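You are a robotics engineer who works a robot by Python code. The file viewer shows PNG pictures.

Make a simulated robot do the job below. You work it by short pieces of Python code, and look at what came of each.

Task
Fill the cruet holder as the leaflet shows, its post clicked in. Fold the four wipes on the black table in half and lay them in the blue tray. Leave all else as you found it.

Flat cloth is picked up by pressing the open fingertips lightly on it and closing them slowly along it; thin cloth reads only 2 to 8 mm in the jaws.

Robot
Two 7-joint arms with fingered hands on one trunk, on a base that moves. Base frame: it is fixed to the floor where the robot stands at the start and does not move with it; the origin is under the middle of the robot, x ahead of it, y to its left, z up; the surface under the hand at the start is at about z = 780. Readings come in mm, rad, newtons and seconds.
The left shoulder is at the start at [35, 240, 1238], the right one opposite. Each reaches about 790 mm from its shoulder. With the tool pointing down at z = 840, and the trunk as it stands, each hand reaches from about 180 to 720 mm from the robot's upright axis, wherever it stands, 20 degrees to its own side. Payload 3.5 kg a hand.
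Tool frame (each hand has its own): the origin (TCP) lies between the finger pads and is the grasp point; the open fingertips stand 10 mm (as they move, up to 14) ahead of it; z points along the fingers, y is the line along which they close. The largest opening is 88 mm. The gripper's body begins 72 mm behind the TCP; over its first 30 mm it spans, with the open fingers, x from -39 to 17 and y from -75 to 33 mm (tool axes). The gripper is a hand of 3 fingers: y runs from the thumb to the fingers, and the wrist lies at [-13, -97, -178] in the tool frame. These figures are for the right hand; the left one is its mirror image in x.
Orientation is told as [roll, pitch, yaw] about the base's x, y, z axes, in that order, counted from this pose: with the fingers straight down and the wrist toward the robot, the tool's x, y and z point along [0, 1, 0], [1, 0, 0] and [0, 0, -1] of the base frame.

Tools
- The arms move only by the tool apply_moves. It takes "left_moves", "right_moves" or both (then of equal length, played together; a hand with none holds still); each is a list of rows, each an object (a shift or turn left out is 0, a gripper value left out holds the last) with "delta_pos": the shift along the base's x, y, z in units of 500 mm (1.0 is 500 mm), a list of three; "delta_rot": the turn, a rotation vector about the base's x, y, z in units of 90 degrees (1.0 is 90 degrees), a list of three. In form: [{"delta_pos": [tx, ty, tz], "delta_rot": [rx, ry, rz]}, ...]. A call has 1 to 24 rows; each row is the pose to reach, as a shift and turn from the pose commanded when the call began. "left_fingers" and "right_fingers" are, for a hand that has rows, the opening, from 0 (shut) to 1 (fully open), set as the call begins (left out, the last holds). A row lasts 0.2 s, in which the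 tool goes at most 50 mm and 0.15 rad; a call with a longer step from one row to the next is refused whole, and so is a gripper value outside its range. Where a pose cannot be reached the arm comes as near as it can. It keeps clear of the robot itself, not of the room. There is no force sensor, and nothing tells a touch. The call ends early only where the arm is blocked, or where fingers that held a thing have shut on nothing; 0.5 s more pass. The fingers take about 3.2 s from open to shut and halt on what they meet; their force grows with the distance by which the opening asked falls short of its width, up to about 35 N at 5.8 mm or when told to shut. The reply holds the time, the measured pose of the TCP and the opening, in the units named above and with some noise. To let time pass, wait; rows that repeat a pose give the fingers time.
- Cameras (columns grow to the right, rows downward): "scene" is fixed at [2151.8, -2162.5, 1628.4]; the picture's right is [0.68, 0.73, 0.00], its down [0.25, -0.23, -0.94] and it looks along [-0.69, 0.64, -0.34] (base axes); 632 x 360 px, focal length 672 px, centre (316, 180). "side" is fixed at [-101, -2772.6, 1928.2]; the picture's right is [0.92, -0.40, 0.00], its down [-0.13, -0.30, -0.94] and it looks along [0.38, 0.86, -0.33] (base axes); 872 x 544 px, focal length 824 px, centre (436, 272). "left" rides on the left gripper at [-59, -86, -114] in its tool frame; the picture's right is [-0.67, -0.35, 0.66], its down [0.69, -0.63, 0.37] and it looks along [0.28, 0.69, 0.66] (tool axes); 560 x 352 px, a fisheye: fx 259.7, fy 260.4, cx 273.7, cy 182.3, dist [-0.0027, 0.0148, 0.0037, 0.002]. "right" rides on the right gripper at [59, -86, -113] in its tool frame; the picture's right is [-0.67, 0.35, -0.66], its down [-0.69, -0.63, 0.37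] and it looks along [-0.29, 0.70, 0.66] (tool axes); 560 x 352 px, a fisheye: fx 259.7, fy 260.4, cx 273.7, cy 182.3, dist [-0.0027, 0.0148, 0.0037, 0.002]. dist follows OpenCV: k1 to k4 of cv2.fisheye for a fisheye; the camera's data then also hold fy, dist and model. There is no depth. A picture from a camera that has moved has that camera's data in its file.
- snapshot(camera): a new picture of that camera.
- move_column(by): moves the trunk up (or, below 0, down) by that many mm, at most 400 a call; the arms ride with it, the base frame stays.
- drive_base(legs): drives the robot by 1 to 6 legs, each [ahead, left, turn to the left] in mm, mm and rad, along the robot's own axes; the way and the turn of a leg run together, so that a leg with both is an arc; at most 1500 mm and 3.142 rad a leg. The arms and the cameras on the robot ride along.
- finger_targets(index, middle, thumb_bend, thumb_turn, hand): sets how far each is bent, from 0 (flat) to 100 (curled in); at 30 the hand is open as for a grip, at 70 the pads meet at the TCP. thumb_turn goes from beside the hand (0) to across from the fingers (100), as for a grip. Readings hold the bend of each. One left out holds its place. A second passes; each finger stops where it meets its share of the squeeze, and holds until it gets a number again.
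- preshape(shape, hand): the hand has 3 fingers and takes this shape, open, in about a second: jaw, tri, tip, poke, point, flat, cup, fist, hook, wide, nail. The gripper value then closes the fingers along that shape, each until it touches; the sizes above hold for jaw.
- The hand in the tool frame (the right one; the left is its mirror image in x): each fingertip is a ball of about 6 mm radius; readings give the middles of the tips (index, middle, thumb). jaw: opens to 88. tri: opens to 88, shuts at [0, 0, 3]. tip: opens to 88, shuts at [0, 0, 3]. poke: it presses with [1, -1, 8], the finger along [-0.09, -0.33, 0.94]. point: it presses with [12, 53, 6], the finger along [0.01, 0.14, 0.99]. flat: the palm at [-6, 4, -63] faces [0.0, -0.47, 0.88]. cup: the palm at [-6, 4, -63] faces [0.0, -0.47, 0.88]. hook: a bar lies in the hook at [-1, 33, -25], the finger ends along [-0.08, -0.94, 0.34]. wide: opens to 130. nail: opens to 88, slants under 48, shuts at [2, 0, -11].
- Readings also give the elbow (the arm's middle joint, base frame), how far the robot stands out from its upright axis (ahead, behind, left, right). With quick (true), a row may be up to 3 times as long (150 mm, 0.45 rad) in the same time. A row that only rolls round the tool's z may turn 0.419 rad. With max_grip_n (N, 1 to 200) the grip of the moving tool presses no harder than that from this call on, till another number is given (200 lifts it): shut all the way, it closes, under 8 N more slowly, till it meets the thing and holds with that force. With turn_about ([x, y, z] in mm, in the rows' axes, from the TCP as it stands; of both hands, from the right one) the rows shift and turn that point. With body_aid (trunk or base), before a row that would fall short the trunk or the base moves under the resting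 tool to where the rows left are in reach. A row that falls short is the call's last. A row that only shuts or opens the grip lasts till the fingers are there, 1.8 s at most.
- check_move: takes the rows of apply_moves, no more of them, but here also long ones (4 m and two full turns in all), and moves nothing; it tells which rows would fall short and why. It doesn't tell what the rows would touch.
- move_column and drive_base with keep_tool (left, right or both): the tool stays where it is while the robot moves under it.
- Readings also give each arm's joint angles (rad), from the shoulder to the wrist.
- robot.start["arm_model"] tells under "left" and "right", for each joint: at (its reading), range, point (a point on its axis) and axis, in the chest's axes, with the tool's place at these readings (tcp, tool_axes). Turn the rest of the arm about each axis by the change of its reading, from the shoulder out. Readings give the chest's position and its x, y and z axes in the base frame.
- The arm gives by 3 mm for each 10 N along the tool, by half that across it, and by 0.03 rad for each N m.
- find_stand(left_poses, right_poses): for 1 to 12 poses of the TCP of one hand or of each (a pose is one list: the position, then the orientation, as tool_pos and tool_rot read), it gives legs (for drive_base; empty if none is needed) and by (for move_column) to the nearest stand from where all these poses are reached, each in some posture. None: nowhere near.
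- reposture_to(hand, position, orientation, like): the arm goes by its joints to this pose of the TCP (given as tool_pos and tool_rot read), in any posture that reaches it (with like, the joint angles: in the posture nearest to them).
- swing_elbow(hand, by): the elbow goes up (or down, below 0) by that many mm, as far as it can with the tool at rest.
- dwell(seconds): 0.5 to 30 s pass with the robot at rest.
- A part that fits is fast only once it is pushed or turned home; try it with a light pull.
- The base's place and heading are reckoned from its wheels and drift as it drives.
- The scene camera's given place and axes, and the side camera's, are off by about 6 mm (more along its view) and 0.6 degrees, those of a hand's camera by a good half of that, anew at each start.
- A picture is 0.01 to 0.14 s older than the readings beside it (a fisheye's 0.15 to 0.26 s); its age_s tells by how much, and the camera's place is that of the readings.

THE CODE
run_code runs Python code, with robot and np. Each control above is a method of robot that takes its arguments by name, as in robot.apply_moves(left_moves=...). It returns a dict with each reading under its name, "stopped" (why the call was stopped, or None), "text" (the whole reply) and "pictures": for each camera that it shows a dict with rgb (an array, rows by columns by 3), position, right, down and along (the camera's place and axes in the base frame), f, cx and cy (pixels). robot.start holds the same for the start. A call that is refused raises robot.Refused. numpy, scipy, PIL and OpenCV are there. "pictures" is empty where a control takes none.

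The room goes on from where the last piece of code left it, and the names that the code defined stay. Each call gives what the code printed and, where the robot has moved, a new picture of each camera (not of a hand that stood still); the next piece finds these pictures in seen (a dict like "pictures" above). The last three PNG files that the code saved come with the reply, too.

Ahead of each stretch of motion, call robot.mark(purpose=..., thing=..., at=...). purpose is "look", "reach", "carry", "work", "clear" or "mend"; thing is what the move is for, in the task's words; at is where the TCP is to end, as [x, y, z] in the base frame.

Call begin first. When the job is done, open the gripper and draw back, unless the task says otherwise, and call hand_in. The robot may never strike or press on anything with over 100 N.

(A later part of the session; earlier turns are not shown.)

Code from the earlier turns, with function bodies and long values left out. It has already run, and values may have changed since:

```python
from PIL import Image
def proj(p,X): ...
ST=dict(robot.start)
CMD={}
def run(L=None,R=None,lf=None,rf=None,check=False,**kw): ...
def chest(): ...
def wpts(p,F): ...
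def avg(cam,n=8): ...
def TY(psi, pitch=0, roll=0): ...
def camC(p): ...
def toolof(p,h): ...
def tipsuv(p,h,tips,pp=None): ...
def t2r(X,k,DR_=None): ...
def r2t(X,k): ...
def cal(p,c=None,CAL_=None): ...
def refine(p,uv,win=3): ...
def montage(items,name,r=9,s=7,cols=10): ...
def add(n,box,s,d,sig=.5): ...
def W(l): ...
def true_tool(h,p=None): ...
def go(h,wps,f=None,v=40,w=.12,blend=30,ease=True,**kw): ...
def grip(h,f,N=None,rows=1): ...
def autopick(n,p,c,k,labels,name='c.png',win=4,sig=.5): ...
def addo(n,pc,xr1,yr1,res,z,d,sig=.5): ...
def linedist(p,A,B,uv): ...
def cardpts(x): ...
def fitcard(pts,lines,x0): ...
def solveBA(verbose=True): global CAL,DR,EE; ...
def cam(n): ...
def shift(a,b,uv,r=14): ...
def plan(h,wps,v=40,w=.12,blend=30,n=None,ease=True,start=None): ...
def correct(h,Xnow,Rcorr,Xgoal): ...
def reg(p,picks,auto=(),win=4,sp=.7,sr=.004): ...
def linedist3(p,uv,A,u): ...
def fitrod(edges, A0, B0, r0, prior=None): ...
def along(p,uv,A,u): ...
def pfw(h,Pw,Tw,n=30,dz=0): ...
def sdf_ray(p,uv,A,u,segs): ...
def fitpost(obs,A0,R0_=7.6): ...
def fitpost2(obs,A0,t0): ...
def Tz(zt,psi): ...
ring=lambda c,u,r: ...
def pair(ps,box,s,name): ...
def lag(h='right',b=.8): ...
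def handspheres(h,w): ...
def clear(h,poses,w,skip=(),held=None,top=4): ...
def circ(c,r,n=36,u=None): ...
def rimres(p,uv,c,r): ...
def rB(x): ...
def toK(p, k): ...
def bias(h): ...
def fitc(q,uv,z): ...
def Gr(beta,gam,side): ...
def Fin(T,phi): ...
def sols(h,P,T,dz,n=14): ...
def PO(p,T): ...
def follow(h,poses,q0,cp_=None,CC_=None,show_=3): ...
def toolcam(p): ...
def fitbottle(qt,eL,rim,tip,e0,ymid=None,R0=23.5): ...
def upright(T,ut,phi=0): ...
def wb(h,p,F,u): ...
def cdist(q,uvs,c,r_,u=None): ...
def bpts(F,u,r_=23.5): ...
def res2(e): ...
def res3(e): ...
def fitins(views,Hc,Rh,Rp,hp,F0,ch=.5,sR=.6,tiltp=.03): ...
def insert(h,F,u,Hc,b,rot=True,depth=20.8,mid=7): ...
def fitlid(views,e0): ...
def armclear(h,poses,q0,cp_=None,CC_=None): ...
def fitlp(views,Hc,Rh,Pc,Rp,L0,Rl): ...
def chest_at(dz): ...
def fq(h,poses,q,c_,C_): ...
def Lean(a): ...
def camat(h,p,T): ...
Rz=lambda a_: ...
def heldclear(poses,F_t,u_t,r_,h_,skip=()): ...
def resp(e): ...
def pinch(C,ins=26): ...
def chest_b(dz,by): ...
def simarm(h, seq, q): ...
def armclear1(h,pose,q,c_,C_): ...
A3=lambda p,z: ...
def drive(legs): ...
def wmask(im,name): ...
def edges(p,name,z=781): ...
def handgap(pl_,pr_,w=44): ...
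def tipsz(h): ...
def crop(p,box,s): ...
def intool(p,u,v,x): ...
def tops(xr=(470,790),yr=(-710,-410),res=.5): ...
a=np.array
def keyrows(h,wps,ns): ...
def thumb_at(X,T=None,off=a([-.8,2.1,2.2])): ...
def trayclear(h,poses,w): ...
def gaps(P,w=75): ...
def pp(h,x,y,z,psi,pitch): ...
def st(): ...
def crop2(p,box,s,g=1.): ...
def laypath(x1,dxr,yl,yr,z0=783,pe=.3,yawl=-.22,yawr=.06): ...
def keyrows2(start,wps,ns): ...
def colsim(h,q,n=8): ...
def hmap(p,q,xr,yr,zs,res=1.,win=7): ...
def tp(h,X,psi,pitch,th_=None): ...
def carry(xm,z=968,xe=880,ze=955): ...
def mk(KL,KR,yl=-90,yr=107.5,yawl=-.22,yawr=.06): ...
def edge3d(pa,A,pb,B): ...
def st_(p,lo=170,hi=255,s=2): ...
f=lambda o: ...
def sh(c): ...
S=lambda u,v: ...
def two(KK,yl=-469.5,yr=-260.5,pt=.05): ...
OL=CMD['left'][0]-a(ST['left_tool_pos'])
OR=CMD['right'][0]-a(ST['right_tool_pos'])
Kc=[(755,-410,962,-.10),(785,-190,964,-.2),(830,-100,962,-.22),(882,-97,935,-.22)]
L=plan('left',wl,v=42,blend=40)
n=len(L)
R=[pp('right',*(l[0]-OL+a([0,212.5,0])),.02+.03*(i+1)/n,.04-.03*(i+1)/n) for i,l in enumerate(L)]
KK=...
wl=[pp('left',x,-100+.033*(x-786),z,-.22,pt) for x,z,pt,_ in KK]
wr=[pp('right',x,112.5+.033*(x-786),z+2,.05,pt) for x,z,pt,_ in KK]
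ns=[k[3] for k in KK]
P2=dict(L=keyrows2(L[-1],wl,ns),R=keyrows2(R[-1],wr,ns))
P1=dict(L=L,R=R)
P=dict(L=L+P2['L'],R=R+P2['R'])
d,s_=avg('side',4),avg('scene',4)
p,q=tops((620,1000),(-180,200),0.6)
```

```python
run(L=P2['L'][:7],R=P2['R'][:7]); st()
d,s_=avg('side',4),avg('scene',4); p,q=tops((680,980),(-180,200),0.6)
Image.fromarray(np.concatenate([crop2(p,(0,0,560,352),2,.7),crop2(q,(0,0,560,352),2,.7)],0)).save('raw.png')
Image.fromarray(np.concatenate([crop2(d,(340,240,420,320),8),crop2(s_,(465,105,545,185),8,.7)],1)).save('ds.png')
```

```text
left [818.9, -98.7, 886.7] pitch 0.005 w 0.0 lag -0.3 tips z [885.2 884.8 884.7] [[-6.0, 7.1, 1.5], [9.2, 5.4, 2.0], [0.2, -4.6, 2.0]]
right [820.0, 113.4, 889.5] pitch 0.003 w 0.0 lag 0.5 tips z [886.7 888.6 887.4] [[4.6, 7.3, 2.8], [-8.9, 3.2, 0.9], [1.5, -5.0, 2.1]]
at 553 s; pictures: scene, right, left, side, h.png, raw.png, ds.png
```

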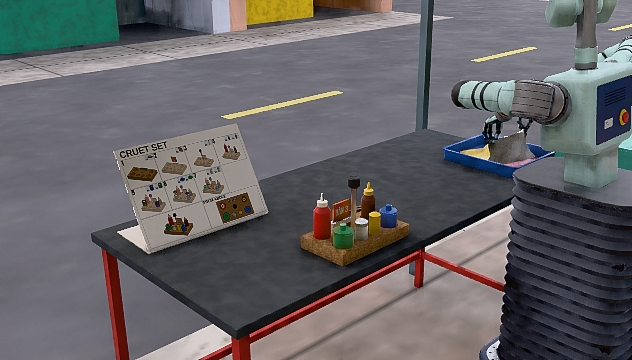

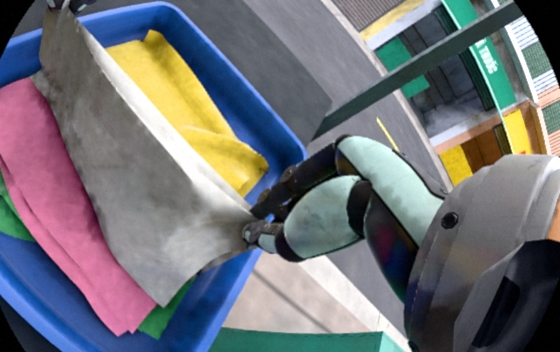

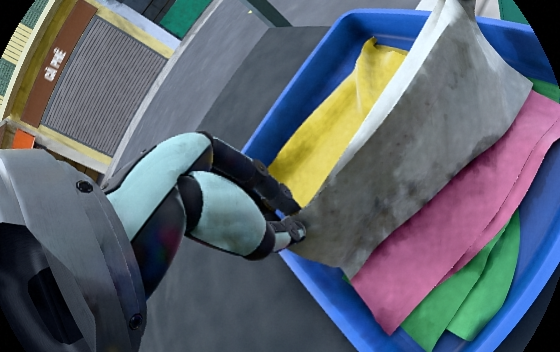

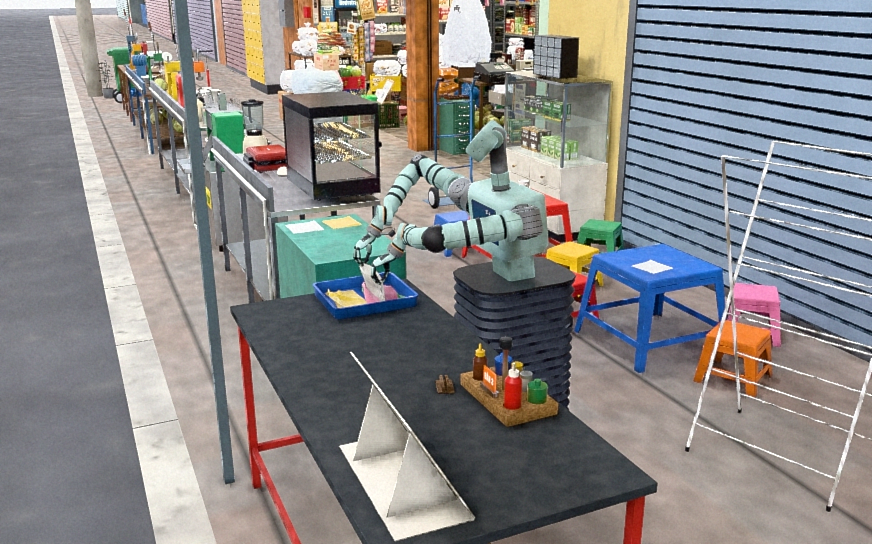

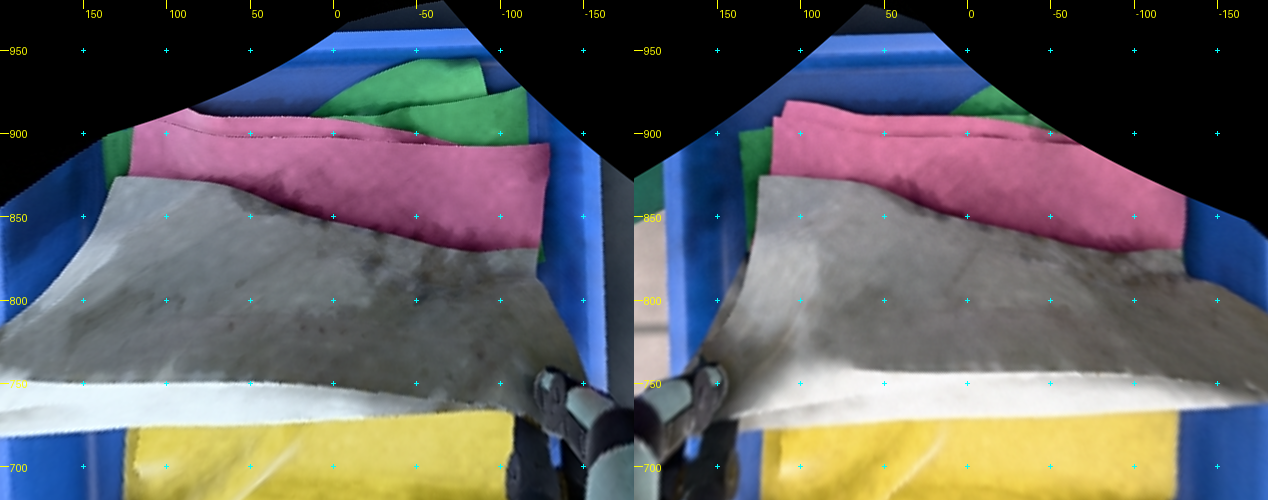

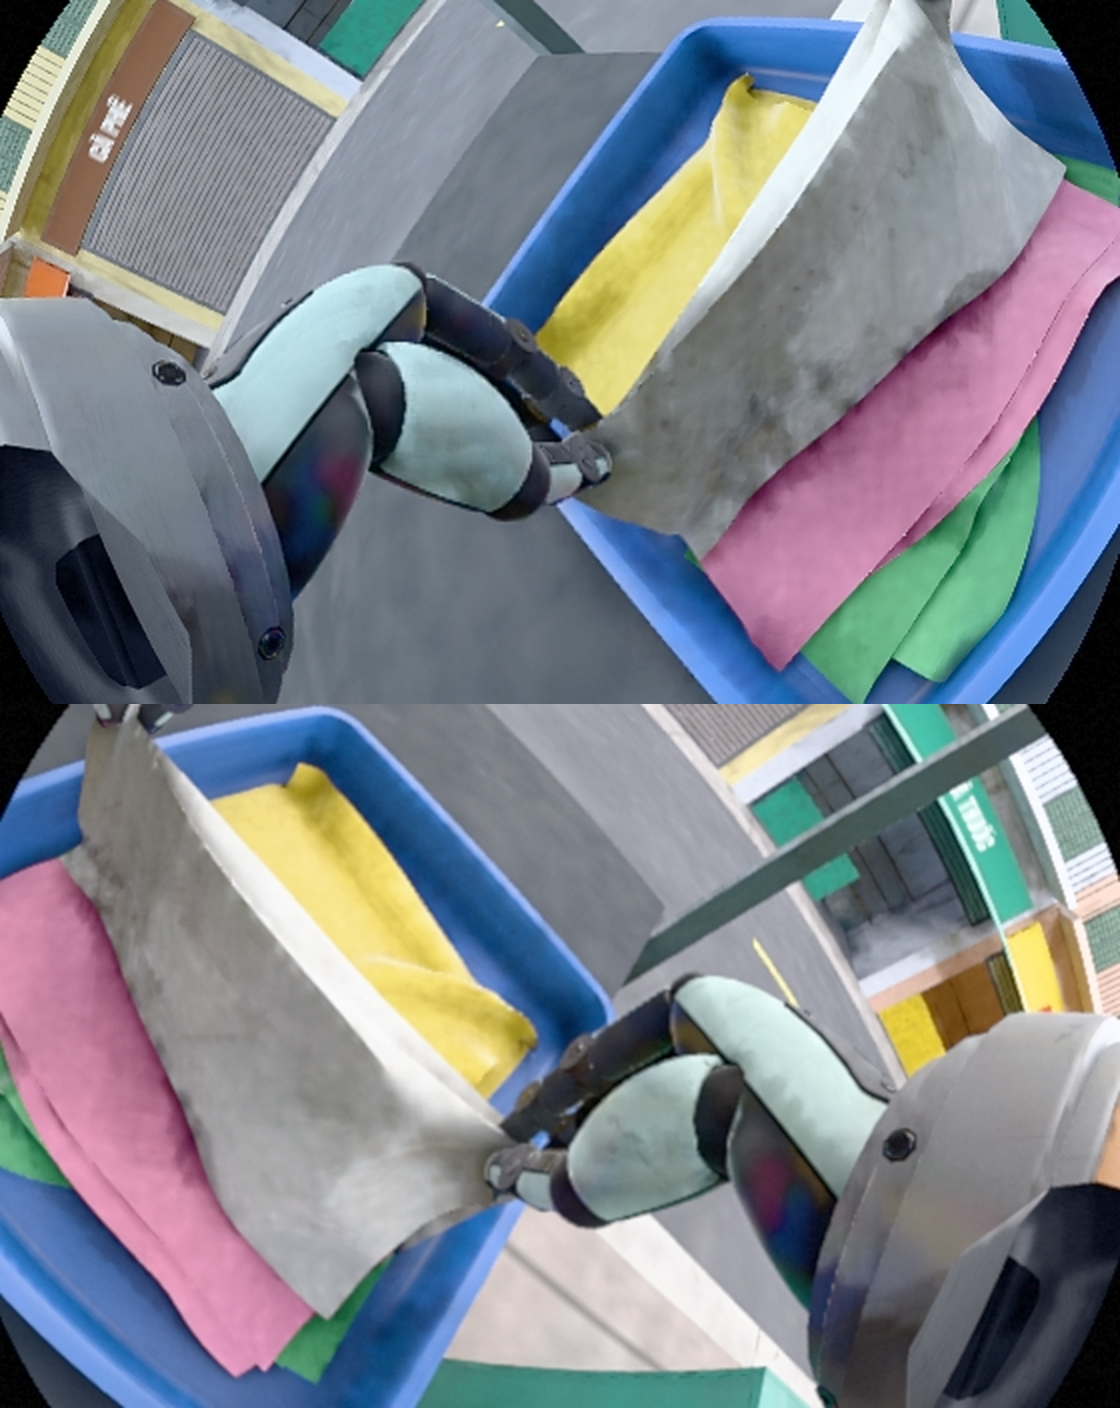

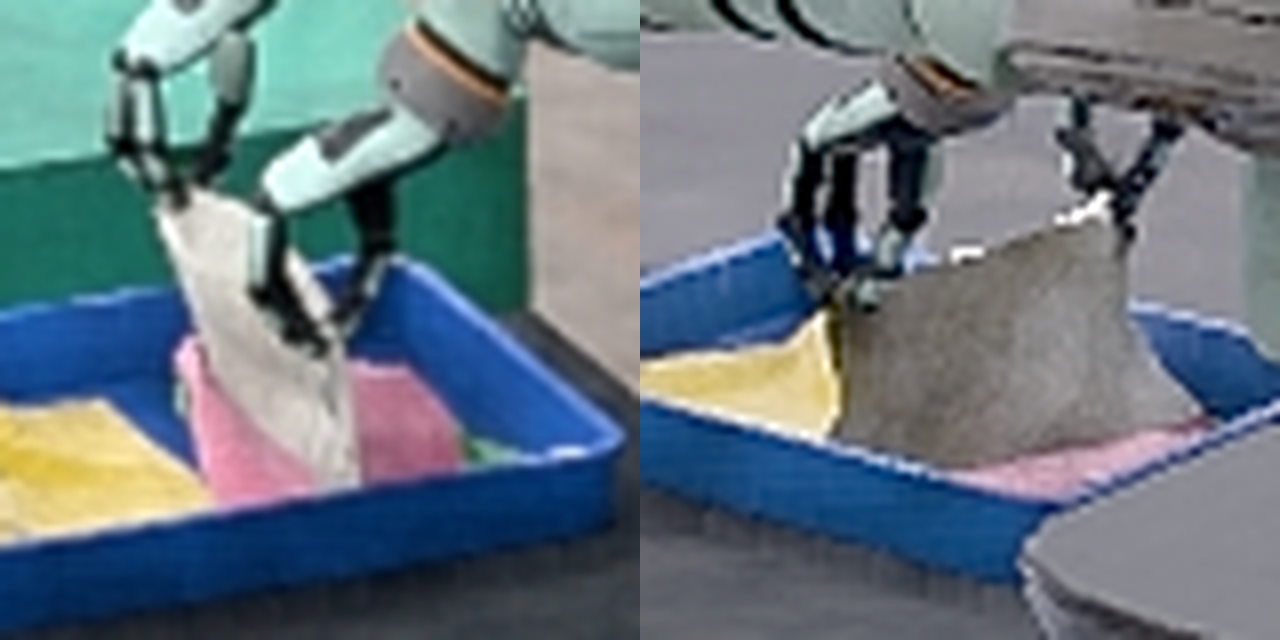

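```python
KK=[(792,868,791,871,-.02,2),(766,843,766,847,-.05,2),(744,820,746,825,-.08,2),(728,805,733,810,-.1,2)]
wl=[pp('left',x,-100+.033*(x-786),z,-.22,pt) for x,z,_,_,pt,_ in KK]; wr=[pp('right',x,112.5+.033*(x-786),z,.05,pt) for _,_,x,z,pt,_ in KK]; ns=[k[5] for k in KK]
P=dict(L=keyrows('left',wl,ns),R=keyrows('right',wr,ns))
run(**P); st()
d,s_=avg('side',4),avg('scene',4); p,q=tops((640,940),(-180,200),0.6)
Image.fromarray(np.concatenate([crop2(p,(0,0,560,352),2,.9),crop2(q,(0,0,560,352),2,.9)],0)).save('raw.png')
Image.fromarray(np.concatenate([crop2(d,(325,250,405,330),8),crop2(s_,(455,110,535,190),8,.8)],1)).save('ds.png')
```

```text
left [728.0, -101.5, 804.8] pitch -0.094 w 0.0 lag -0.2 tips z [802.7 802.3 803.2] [[-6.0, 7.1, 1.5], [9.2, 5.4, 2.0], [0.2, -4.6, 2.0]]
right [734.0, 110.3, 810.6] pitch -0.099 w 0.0 lag 0.6 tips z [807.1 809.3 809. ] [[4.6, 7.3, 2.8], [-8.9, 3.2, 0.9], [1.5, -5.0, 2.1]]
at 555 s; pictures: scene, right, left, side, h.png, raw.png, ds.png
```

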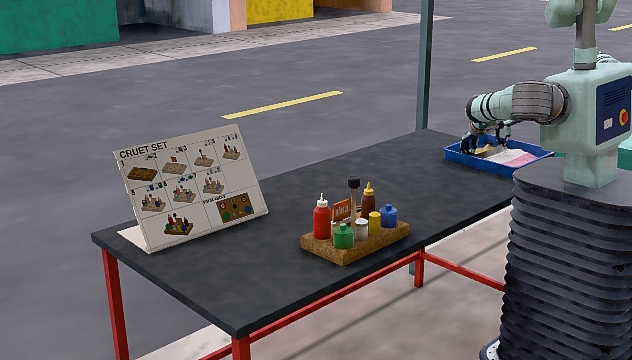

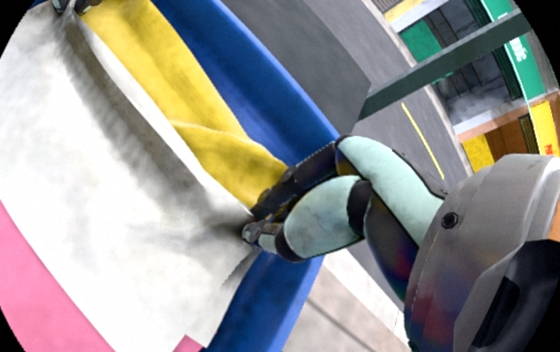

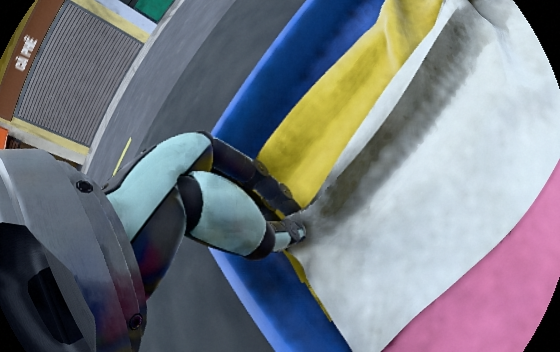

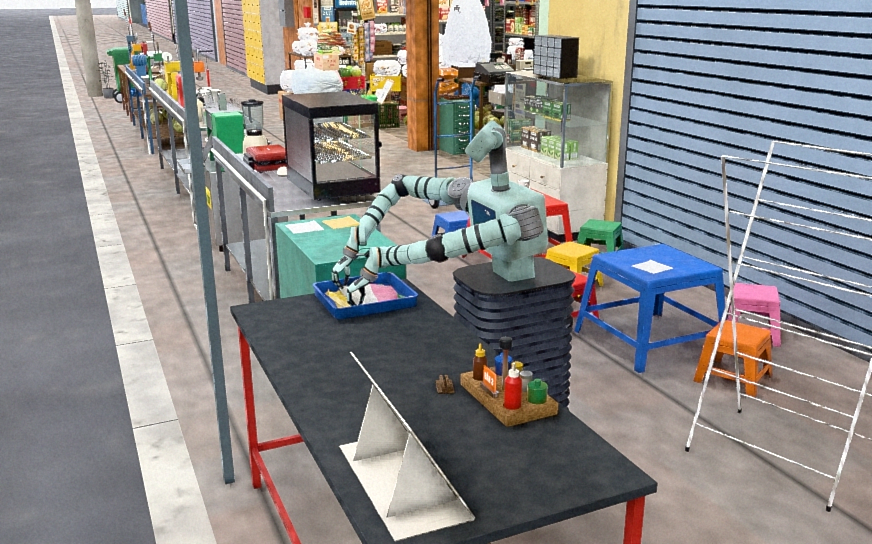

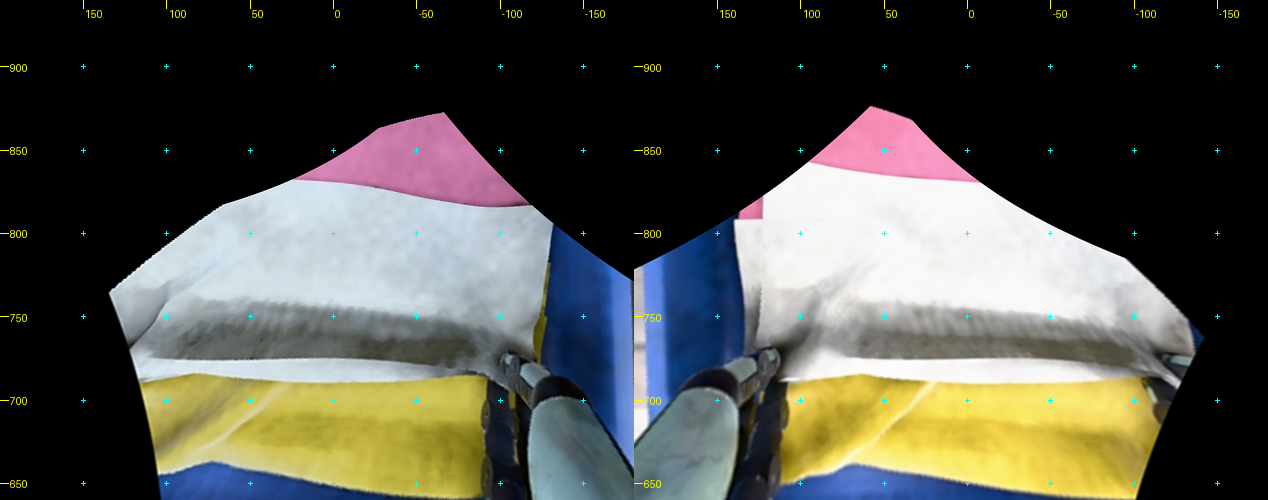

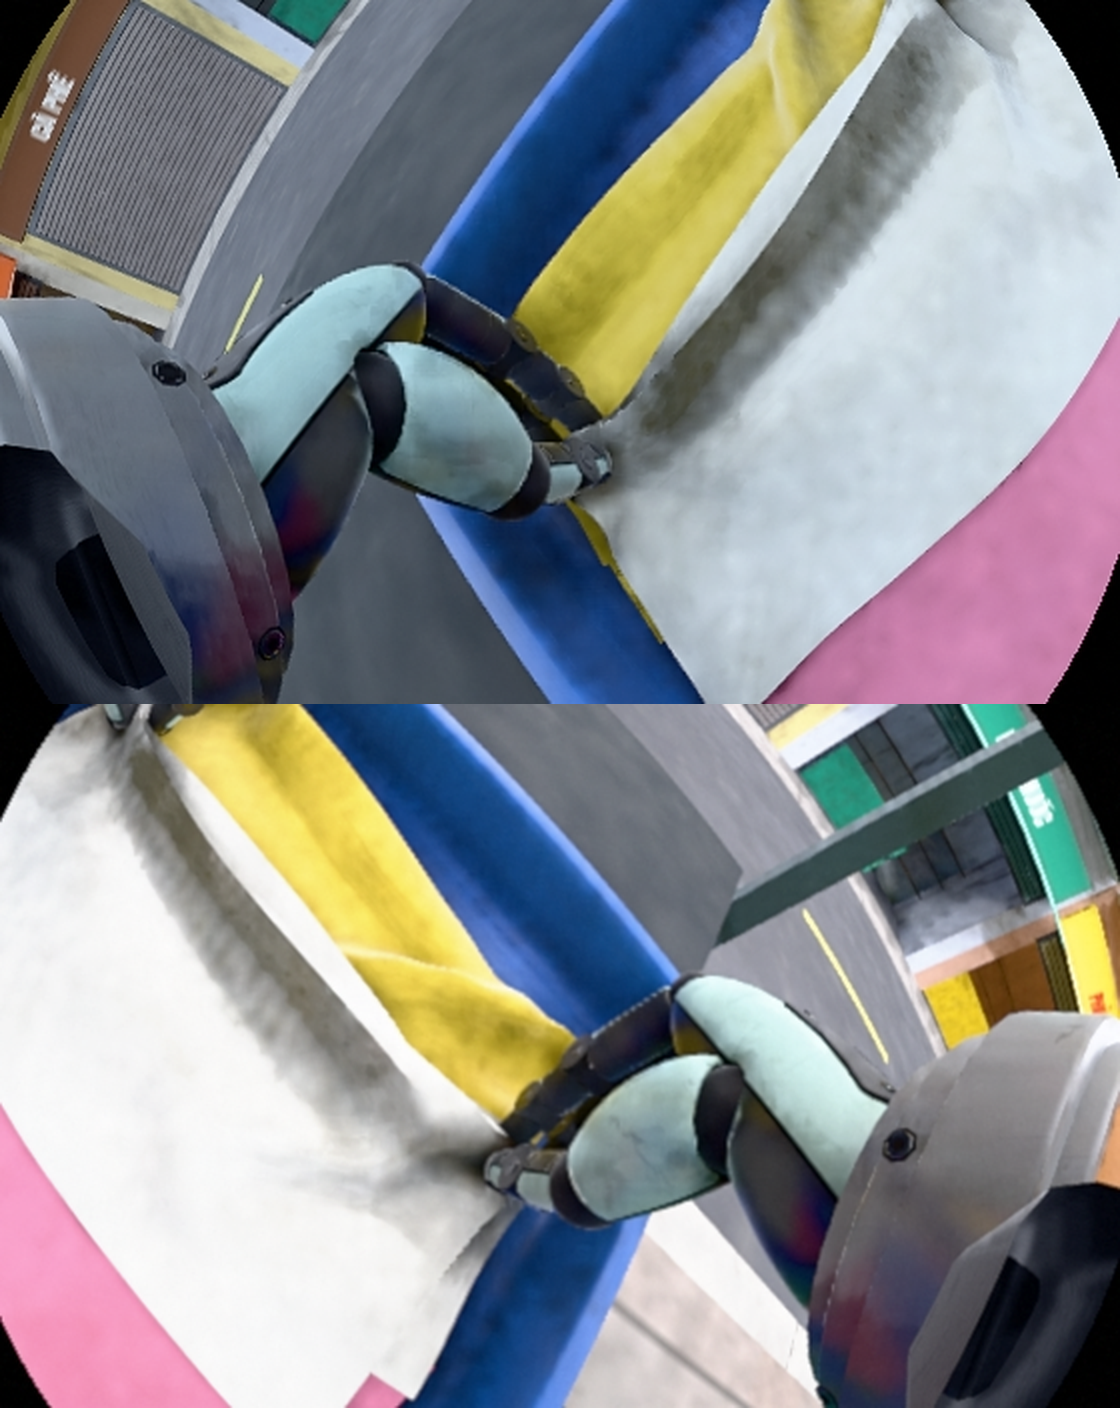

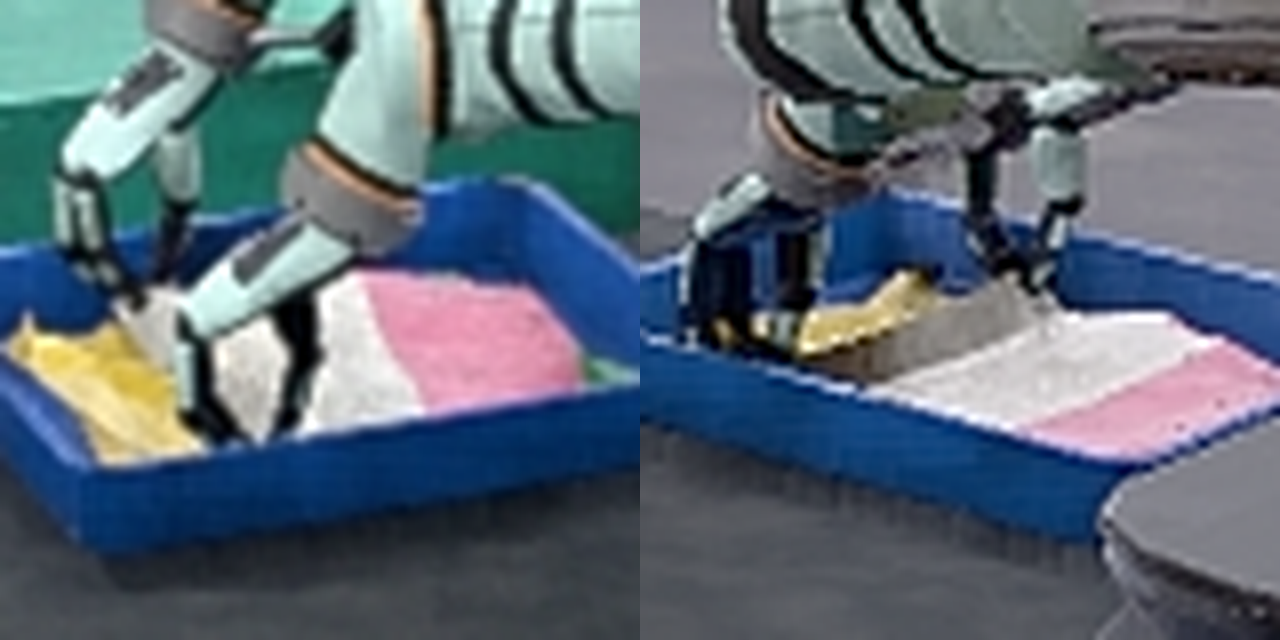

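```python
print(st())
p,q=tops((640,940),(-180,200),0.6)
```

```text
left [728.0, -101.5, 804.8] pitch -0.094 w 0.0 lag -0.2 tips z [802.7 802.3 803.2] [[-6.0, 7.1, 1.5], [9.2, 5.4, 2.0], [0.2, -4.6, 2.0]]
right [734.0, 110.3, 810.6] pitch -0.099 w 0.0 lag 0.6 tips z [807.1 809.3 809. ] [[4.6, 7.3, 2.8], [-8.9, 3.2, 0.9], [1.5, -5.0, 2.1]]
None
at 555 s; pictures: h.png
```

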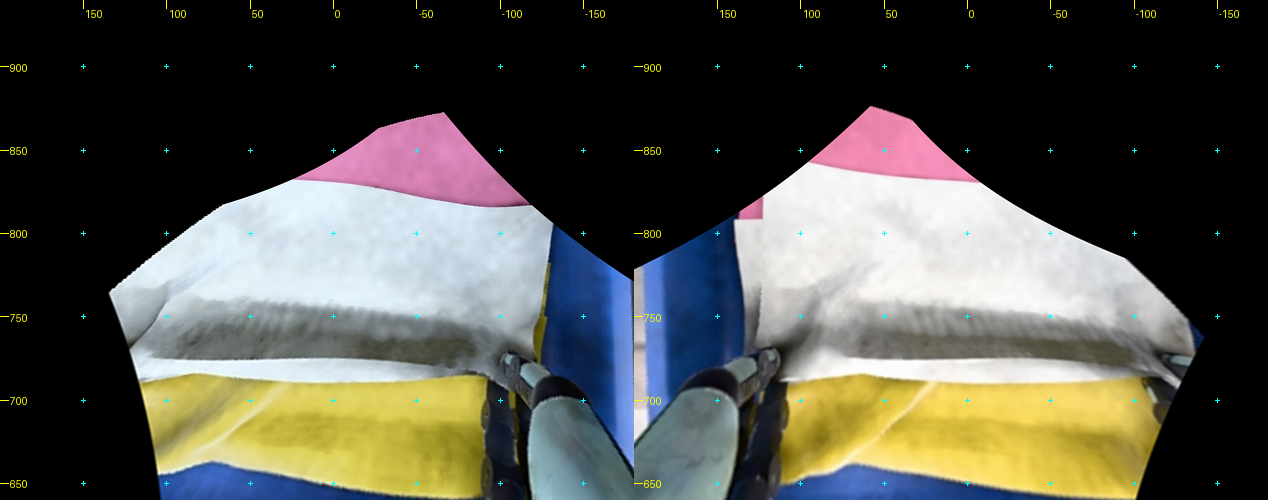

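```python
Image.fromarray(np.concatenate([np.array(Image.fromarray(p['rgb'].astype(np.uint8)).resize((1120,704),Image.LANCZOS)),np.array(Image.fromarray(q['rgb'].astype(np.uint8)).resize((1120,704),Image.LANCZOS))],0)).save('r.png')
s=avg('side',4); sc=avg('scene',4)
for nm,pc in (('side',s),('scene',sc)):
    pc2=sh(pc)
    print(nm,proj(pc2,a([786,6,790.])))
```

```text
side [365.87 299.21]
scene [496.53 165.43]
at 555 s; pictures: r.png
```

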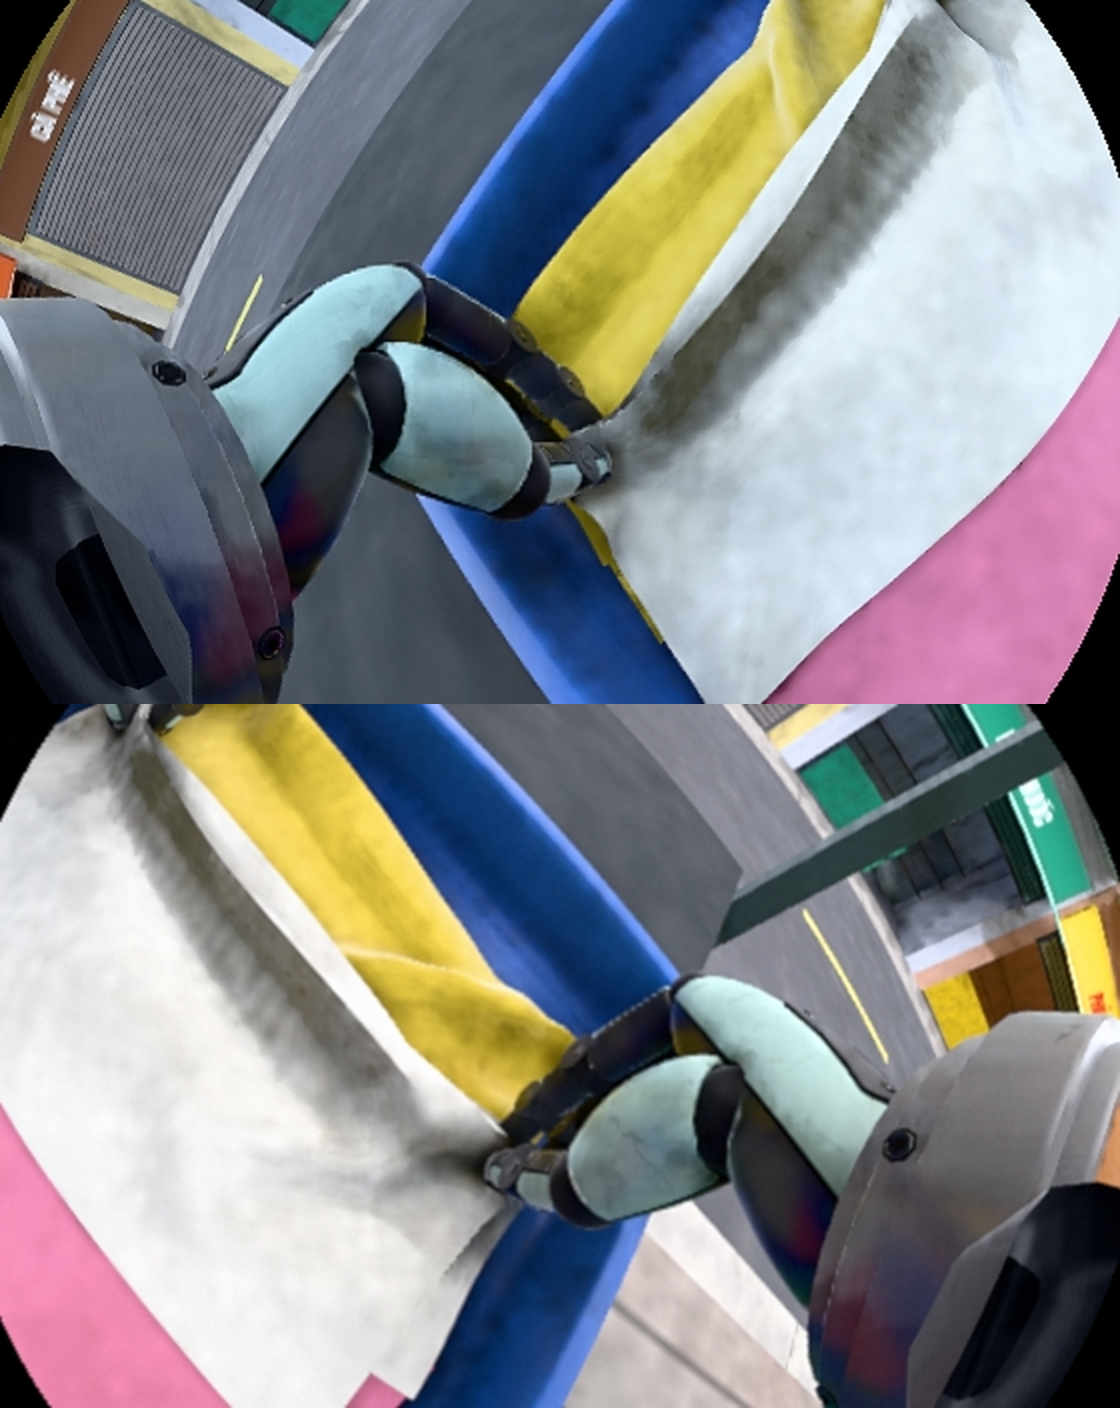

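```python
print(CMD['left'][0],CMD['right'][0],OL,OR)
L=keyrows('left',[pp('left',717,-101.5,809,-0.22,-0.1)],[4]); R=keyrows('right',[pp('right',711,110.3,812,0.05,-0.1)],[4])
trayclear('left',L,35); trayclear('right',R,35)
robot.mark(purpose='carry',thing='white wipe',at=[711,110,812])
run(L=L,R=R); st()
p,q=tops((640,940),(-180,200),0.6)
Image.fromarray(np.concatenate([np.array(Image.fromarray(p['rgb'].astype(np.uint8)).resize((1120,704),Image.LANCZOS)),np.array(Image.fromarray(q['rgb'].astype(np.uint8)).resize((1120,704),Image.LANCZOS))],0)).save('r.png')
```

```text
[ 728.98 -101.4   803.88] [733.41 111.25 811.58] [ 0.98  0.51 -1.12] [0.41 0.5  1.58]
left tray wall (22, 0, [-0.0, -30.0, -18.0, 9.0])
right tray wall (21, 0, [-9.0, 32.0, -15.0, 8.0])
left [716.9, -101.8, 808.5] pitch -0.094 w 0.0 lag -0.5 tips z [806.3 806.  806.9] [[-6.0, 7.1, 1.5], [9.2, 5.4, 2.0], [0.2, -4.6, 2.0]]
right [711.8, 110.1, 812.7] pitch -0.099 w 0.0 lag 0.7 tips z [809.2 811.4 811.1] [[4.6, 7.3, 2.8], [-8.9, 3.2, 0.9], [1.5, -5.0, 2.1]]
at 557 s; pictures: scene, right, left, side, h.png, r.png
```

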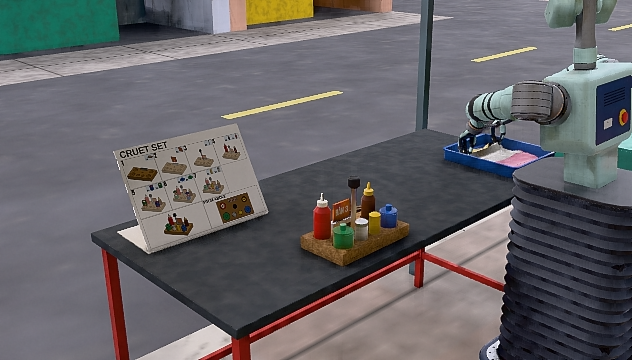

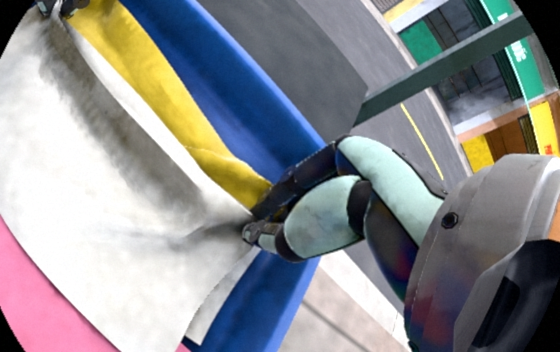

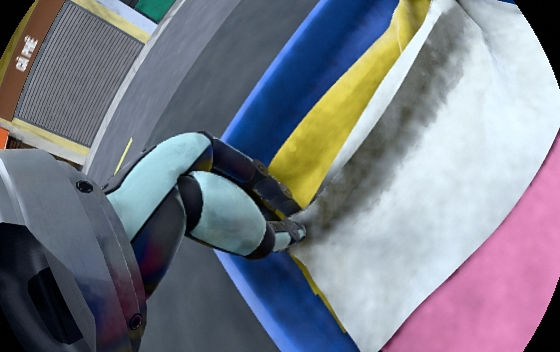

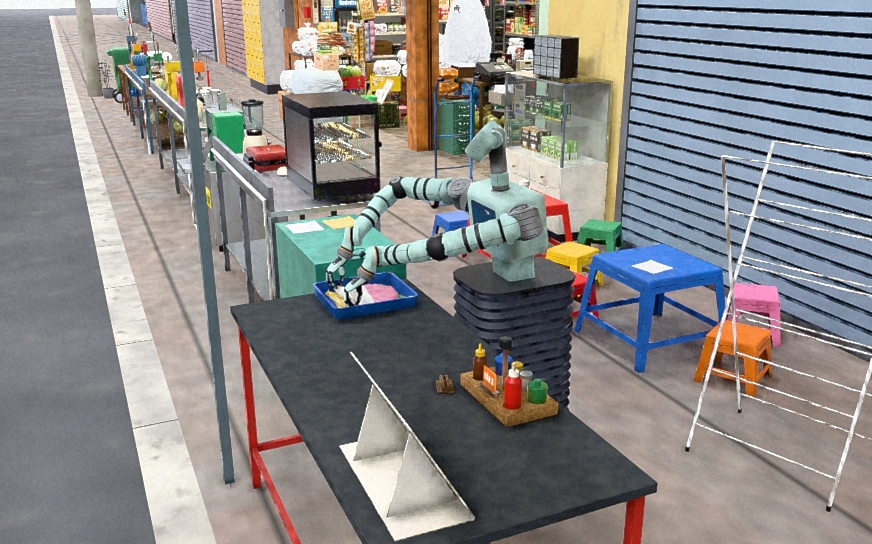

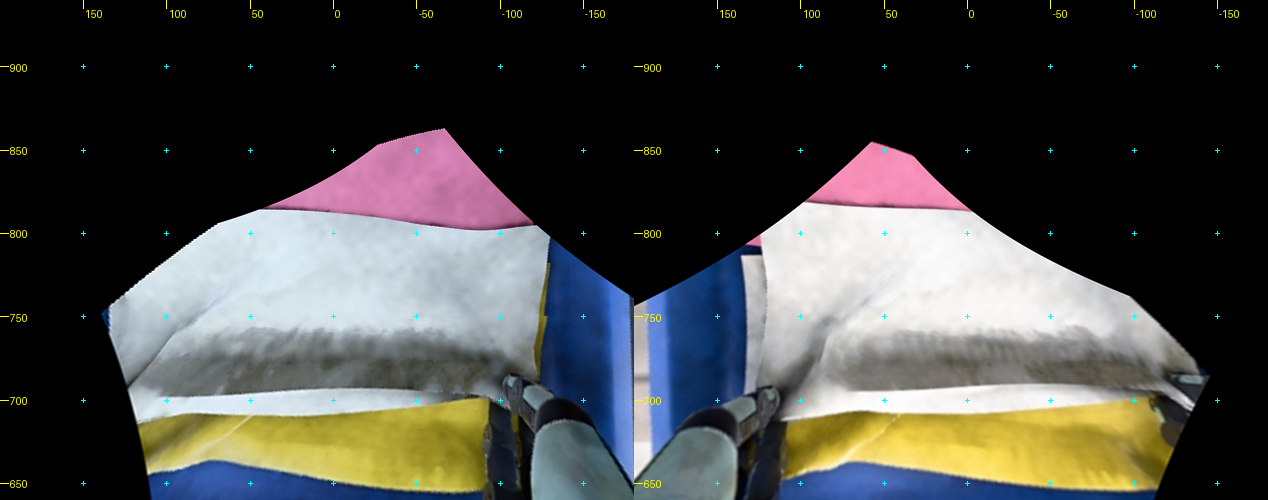

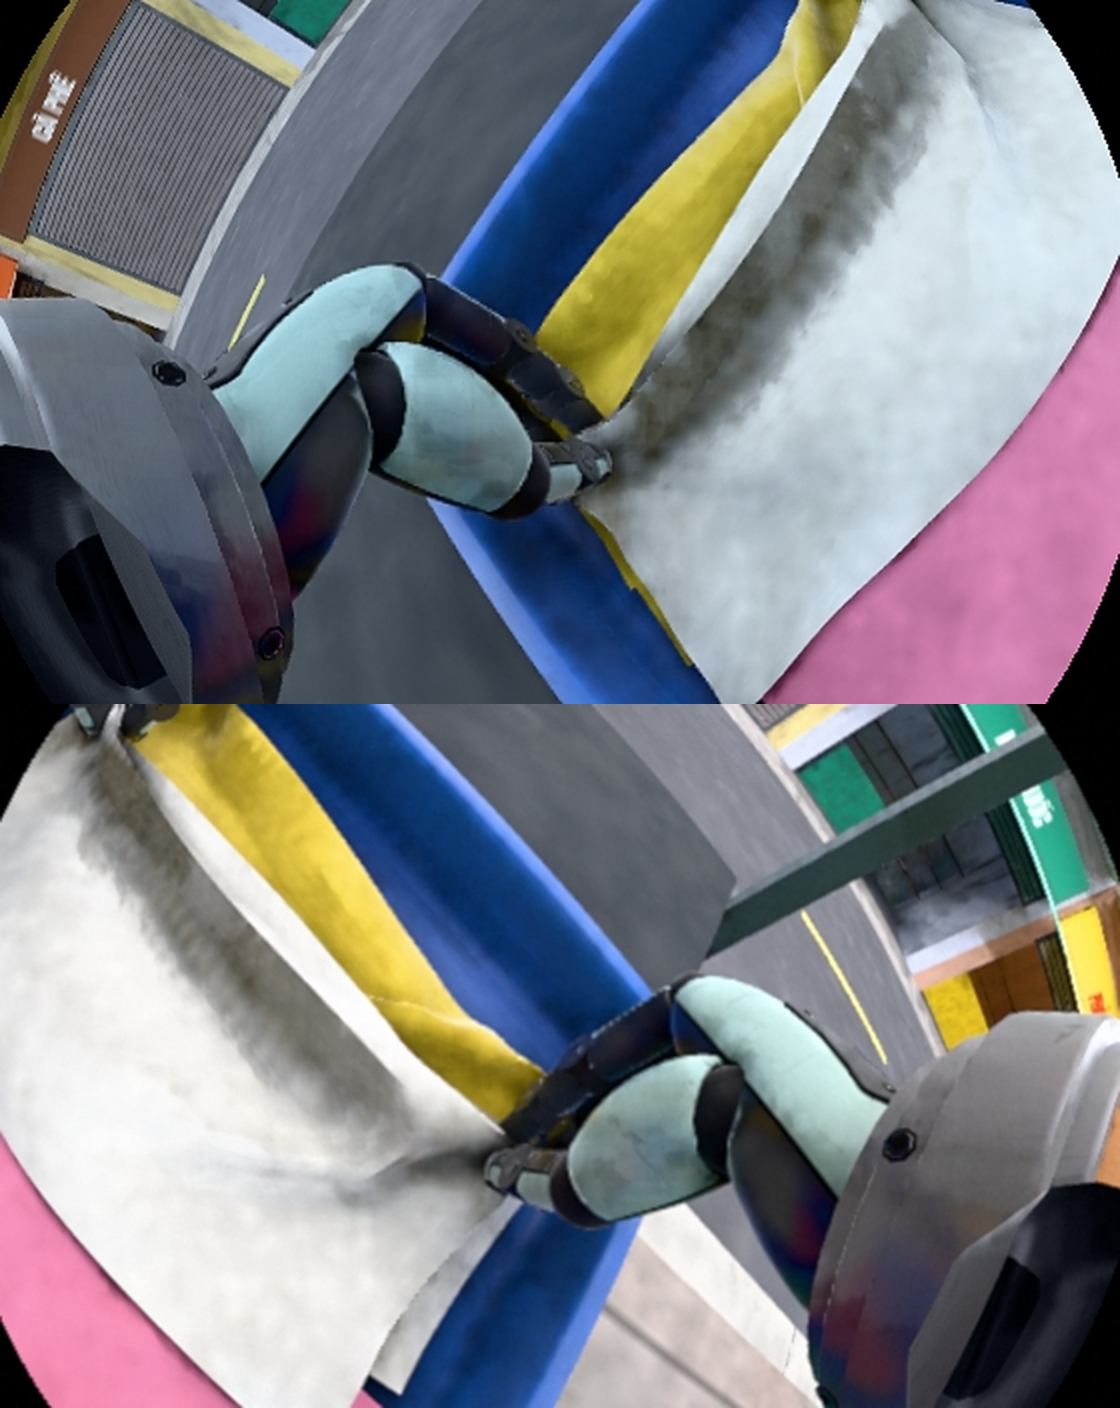

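```python
L=keyrows('left',[pp('left',717,-101.5,809,-0.22,-0.1),pp('left',707,-99.5,811,-0.22,-0.1),pp('left',707,-99.5,811,-0.22,-0.1)],[1,4,1])
R=keyrows('right',[pp('right',711,110.3,812,0.05,-0.1),pp('right',700,109.8,812,0.05,-0.1),pp('right',700,109.8,812,0.05,-0.1)],[1,4,1])
trayclear('left',L,25); trayclear('right',R,25)
robot.mark(purpose='clear',thing='white wipe',at=[700,110,812])
run(L=L,R=R,lf=0.27,rf=0.27); st()
def raw2():
    Image.fromarray(np.concatenate([np.array(Image.fromarray(p['rgb'].astype(np.uint8)).resize((1120,704),Image.LANCZOS)),np.array(Image.fromarray(q['rgb'].astype(np.uint8)).resize((1120,704),Image.LANCZOS))],0)).save('r.png')
p,q=tops((620,920),(-180,200),0.6); raw2()
```

```text
left tray wall (24, 0, [-0.0, -26.0, -18.0, 9.0])
right tray wall (21, 3, [-9.0, 28.0, -15.0, 8.0])
left [706.9, -99.7, 810.3] pitch -0.096 w 24.2 lag -0.7 tips z [806.1 805.6 808.6] [[-5.5, 17.6, 2.5], [8.8, 17.5, 3.0], [0.2, -18.9, 3.5]]
right [700.7, 109.6, 812.6] pitch -0.099 w 26.0 lag 0.6 tips z [808.1 807.7 813. ] [[4.6, 18.2, 2.7], [-8.5, 18.2, 3.1], [-0.3, -18.9, 1.5]]
at 559 s; pictures: scene, right, left, side, h.png, r.png
```

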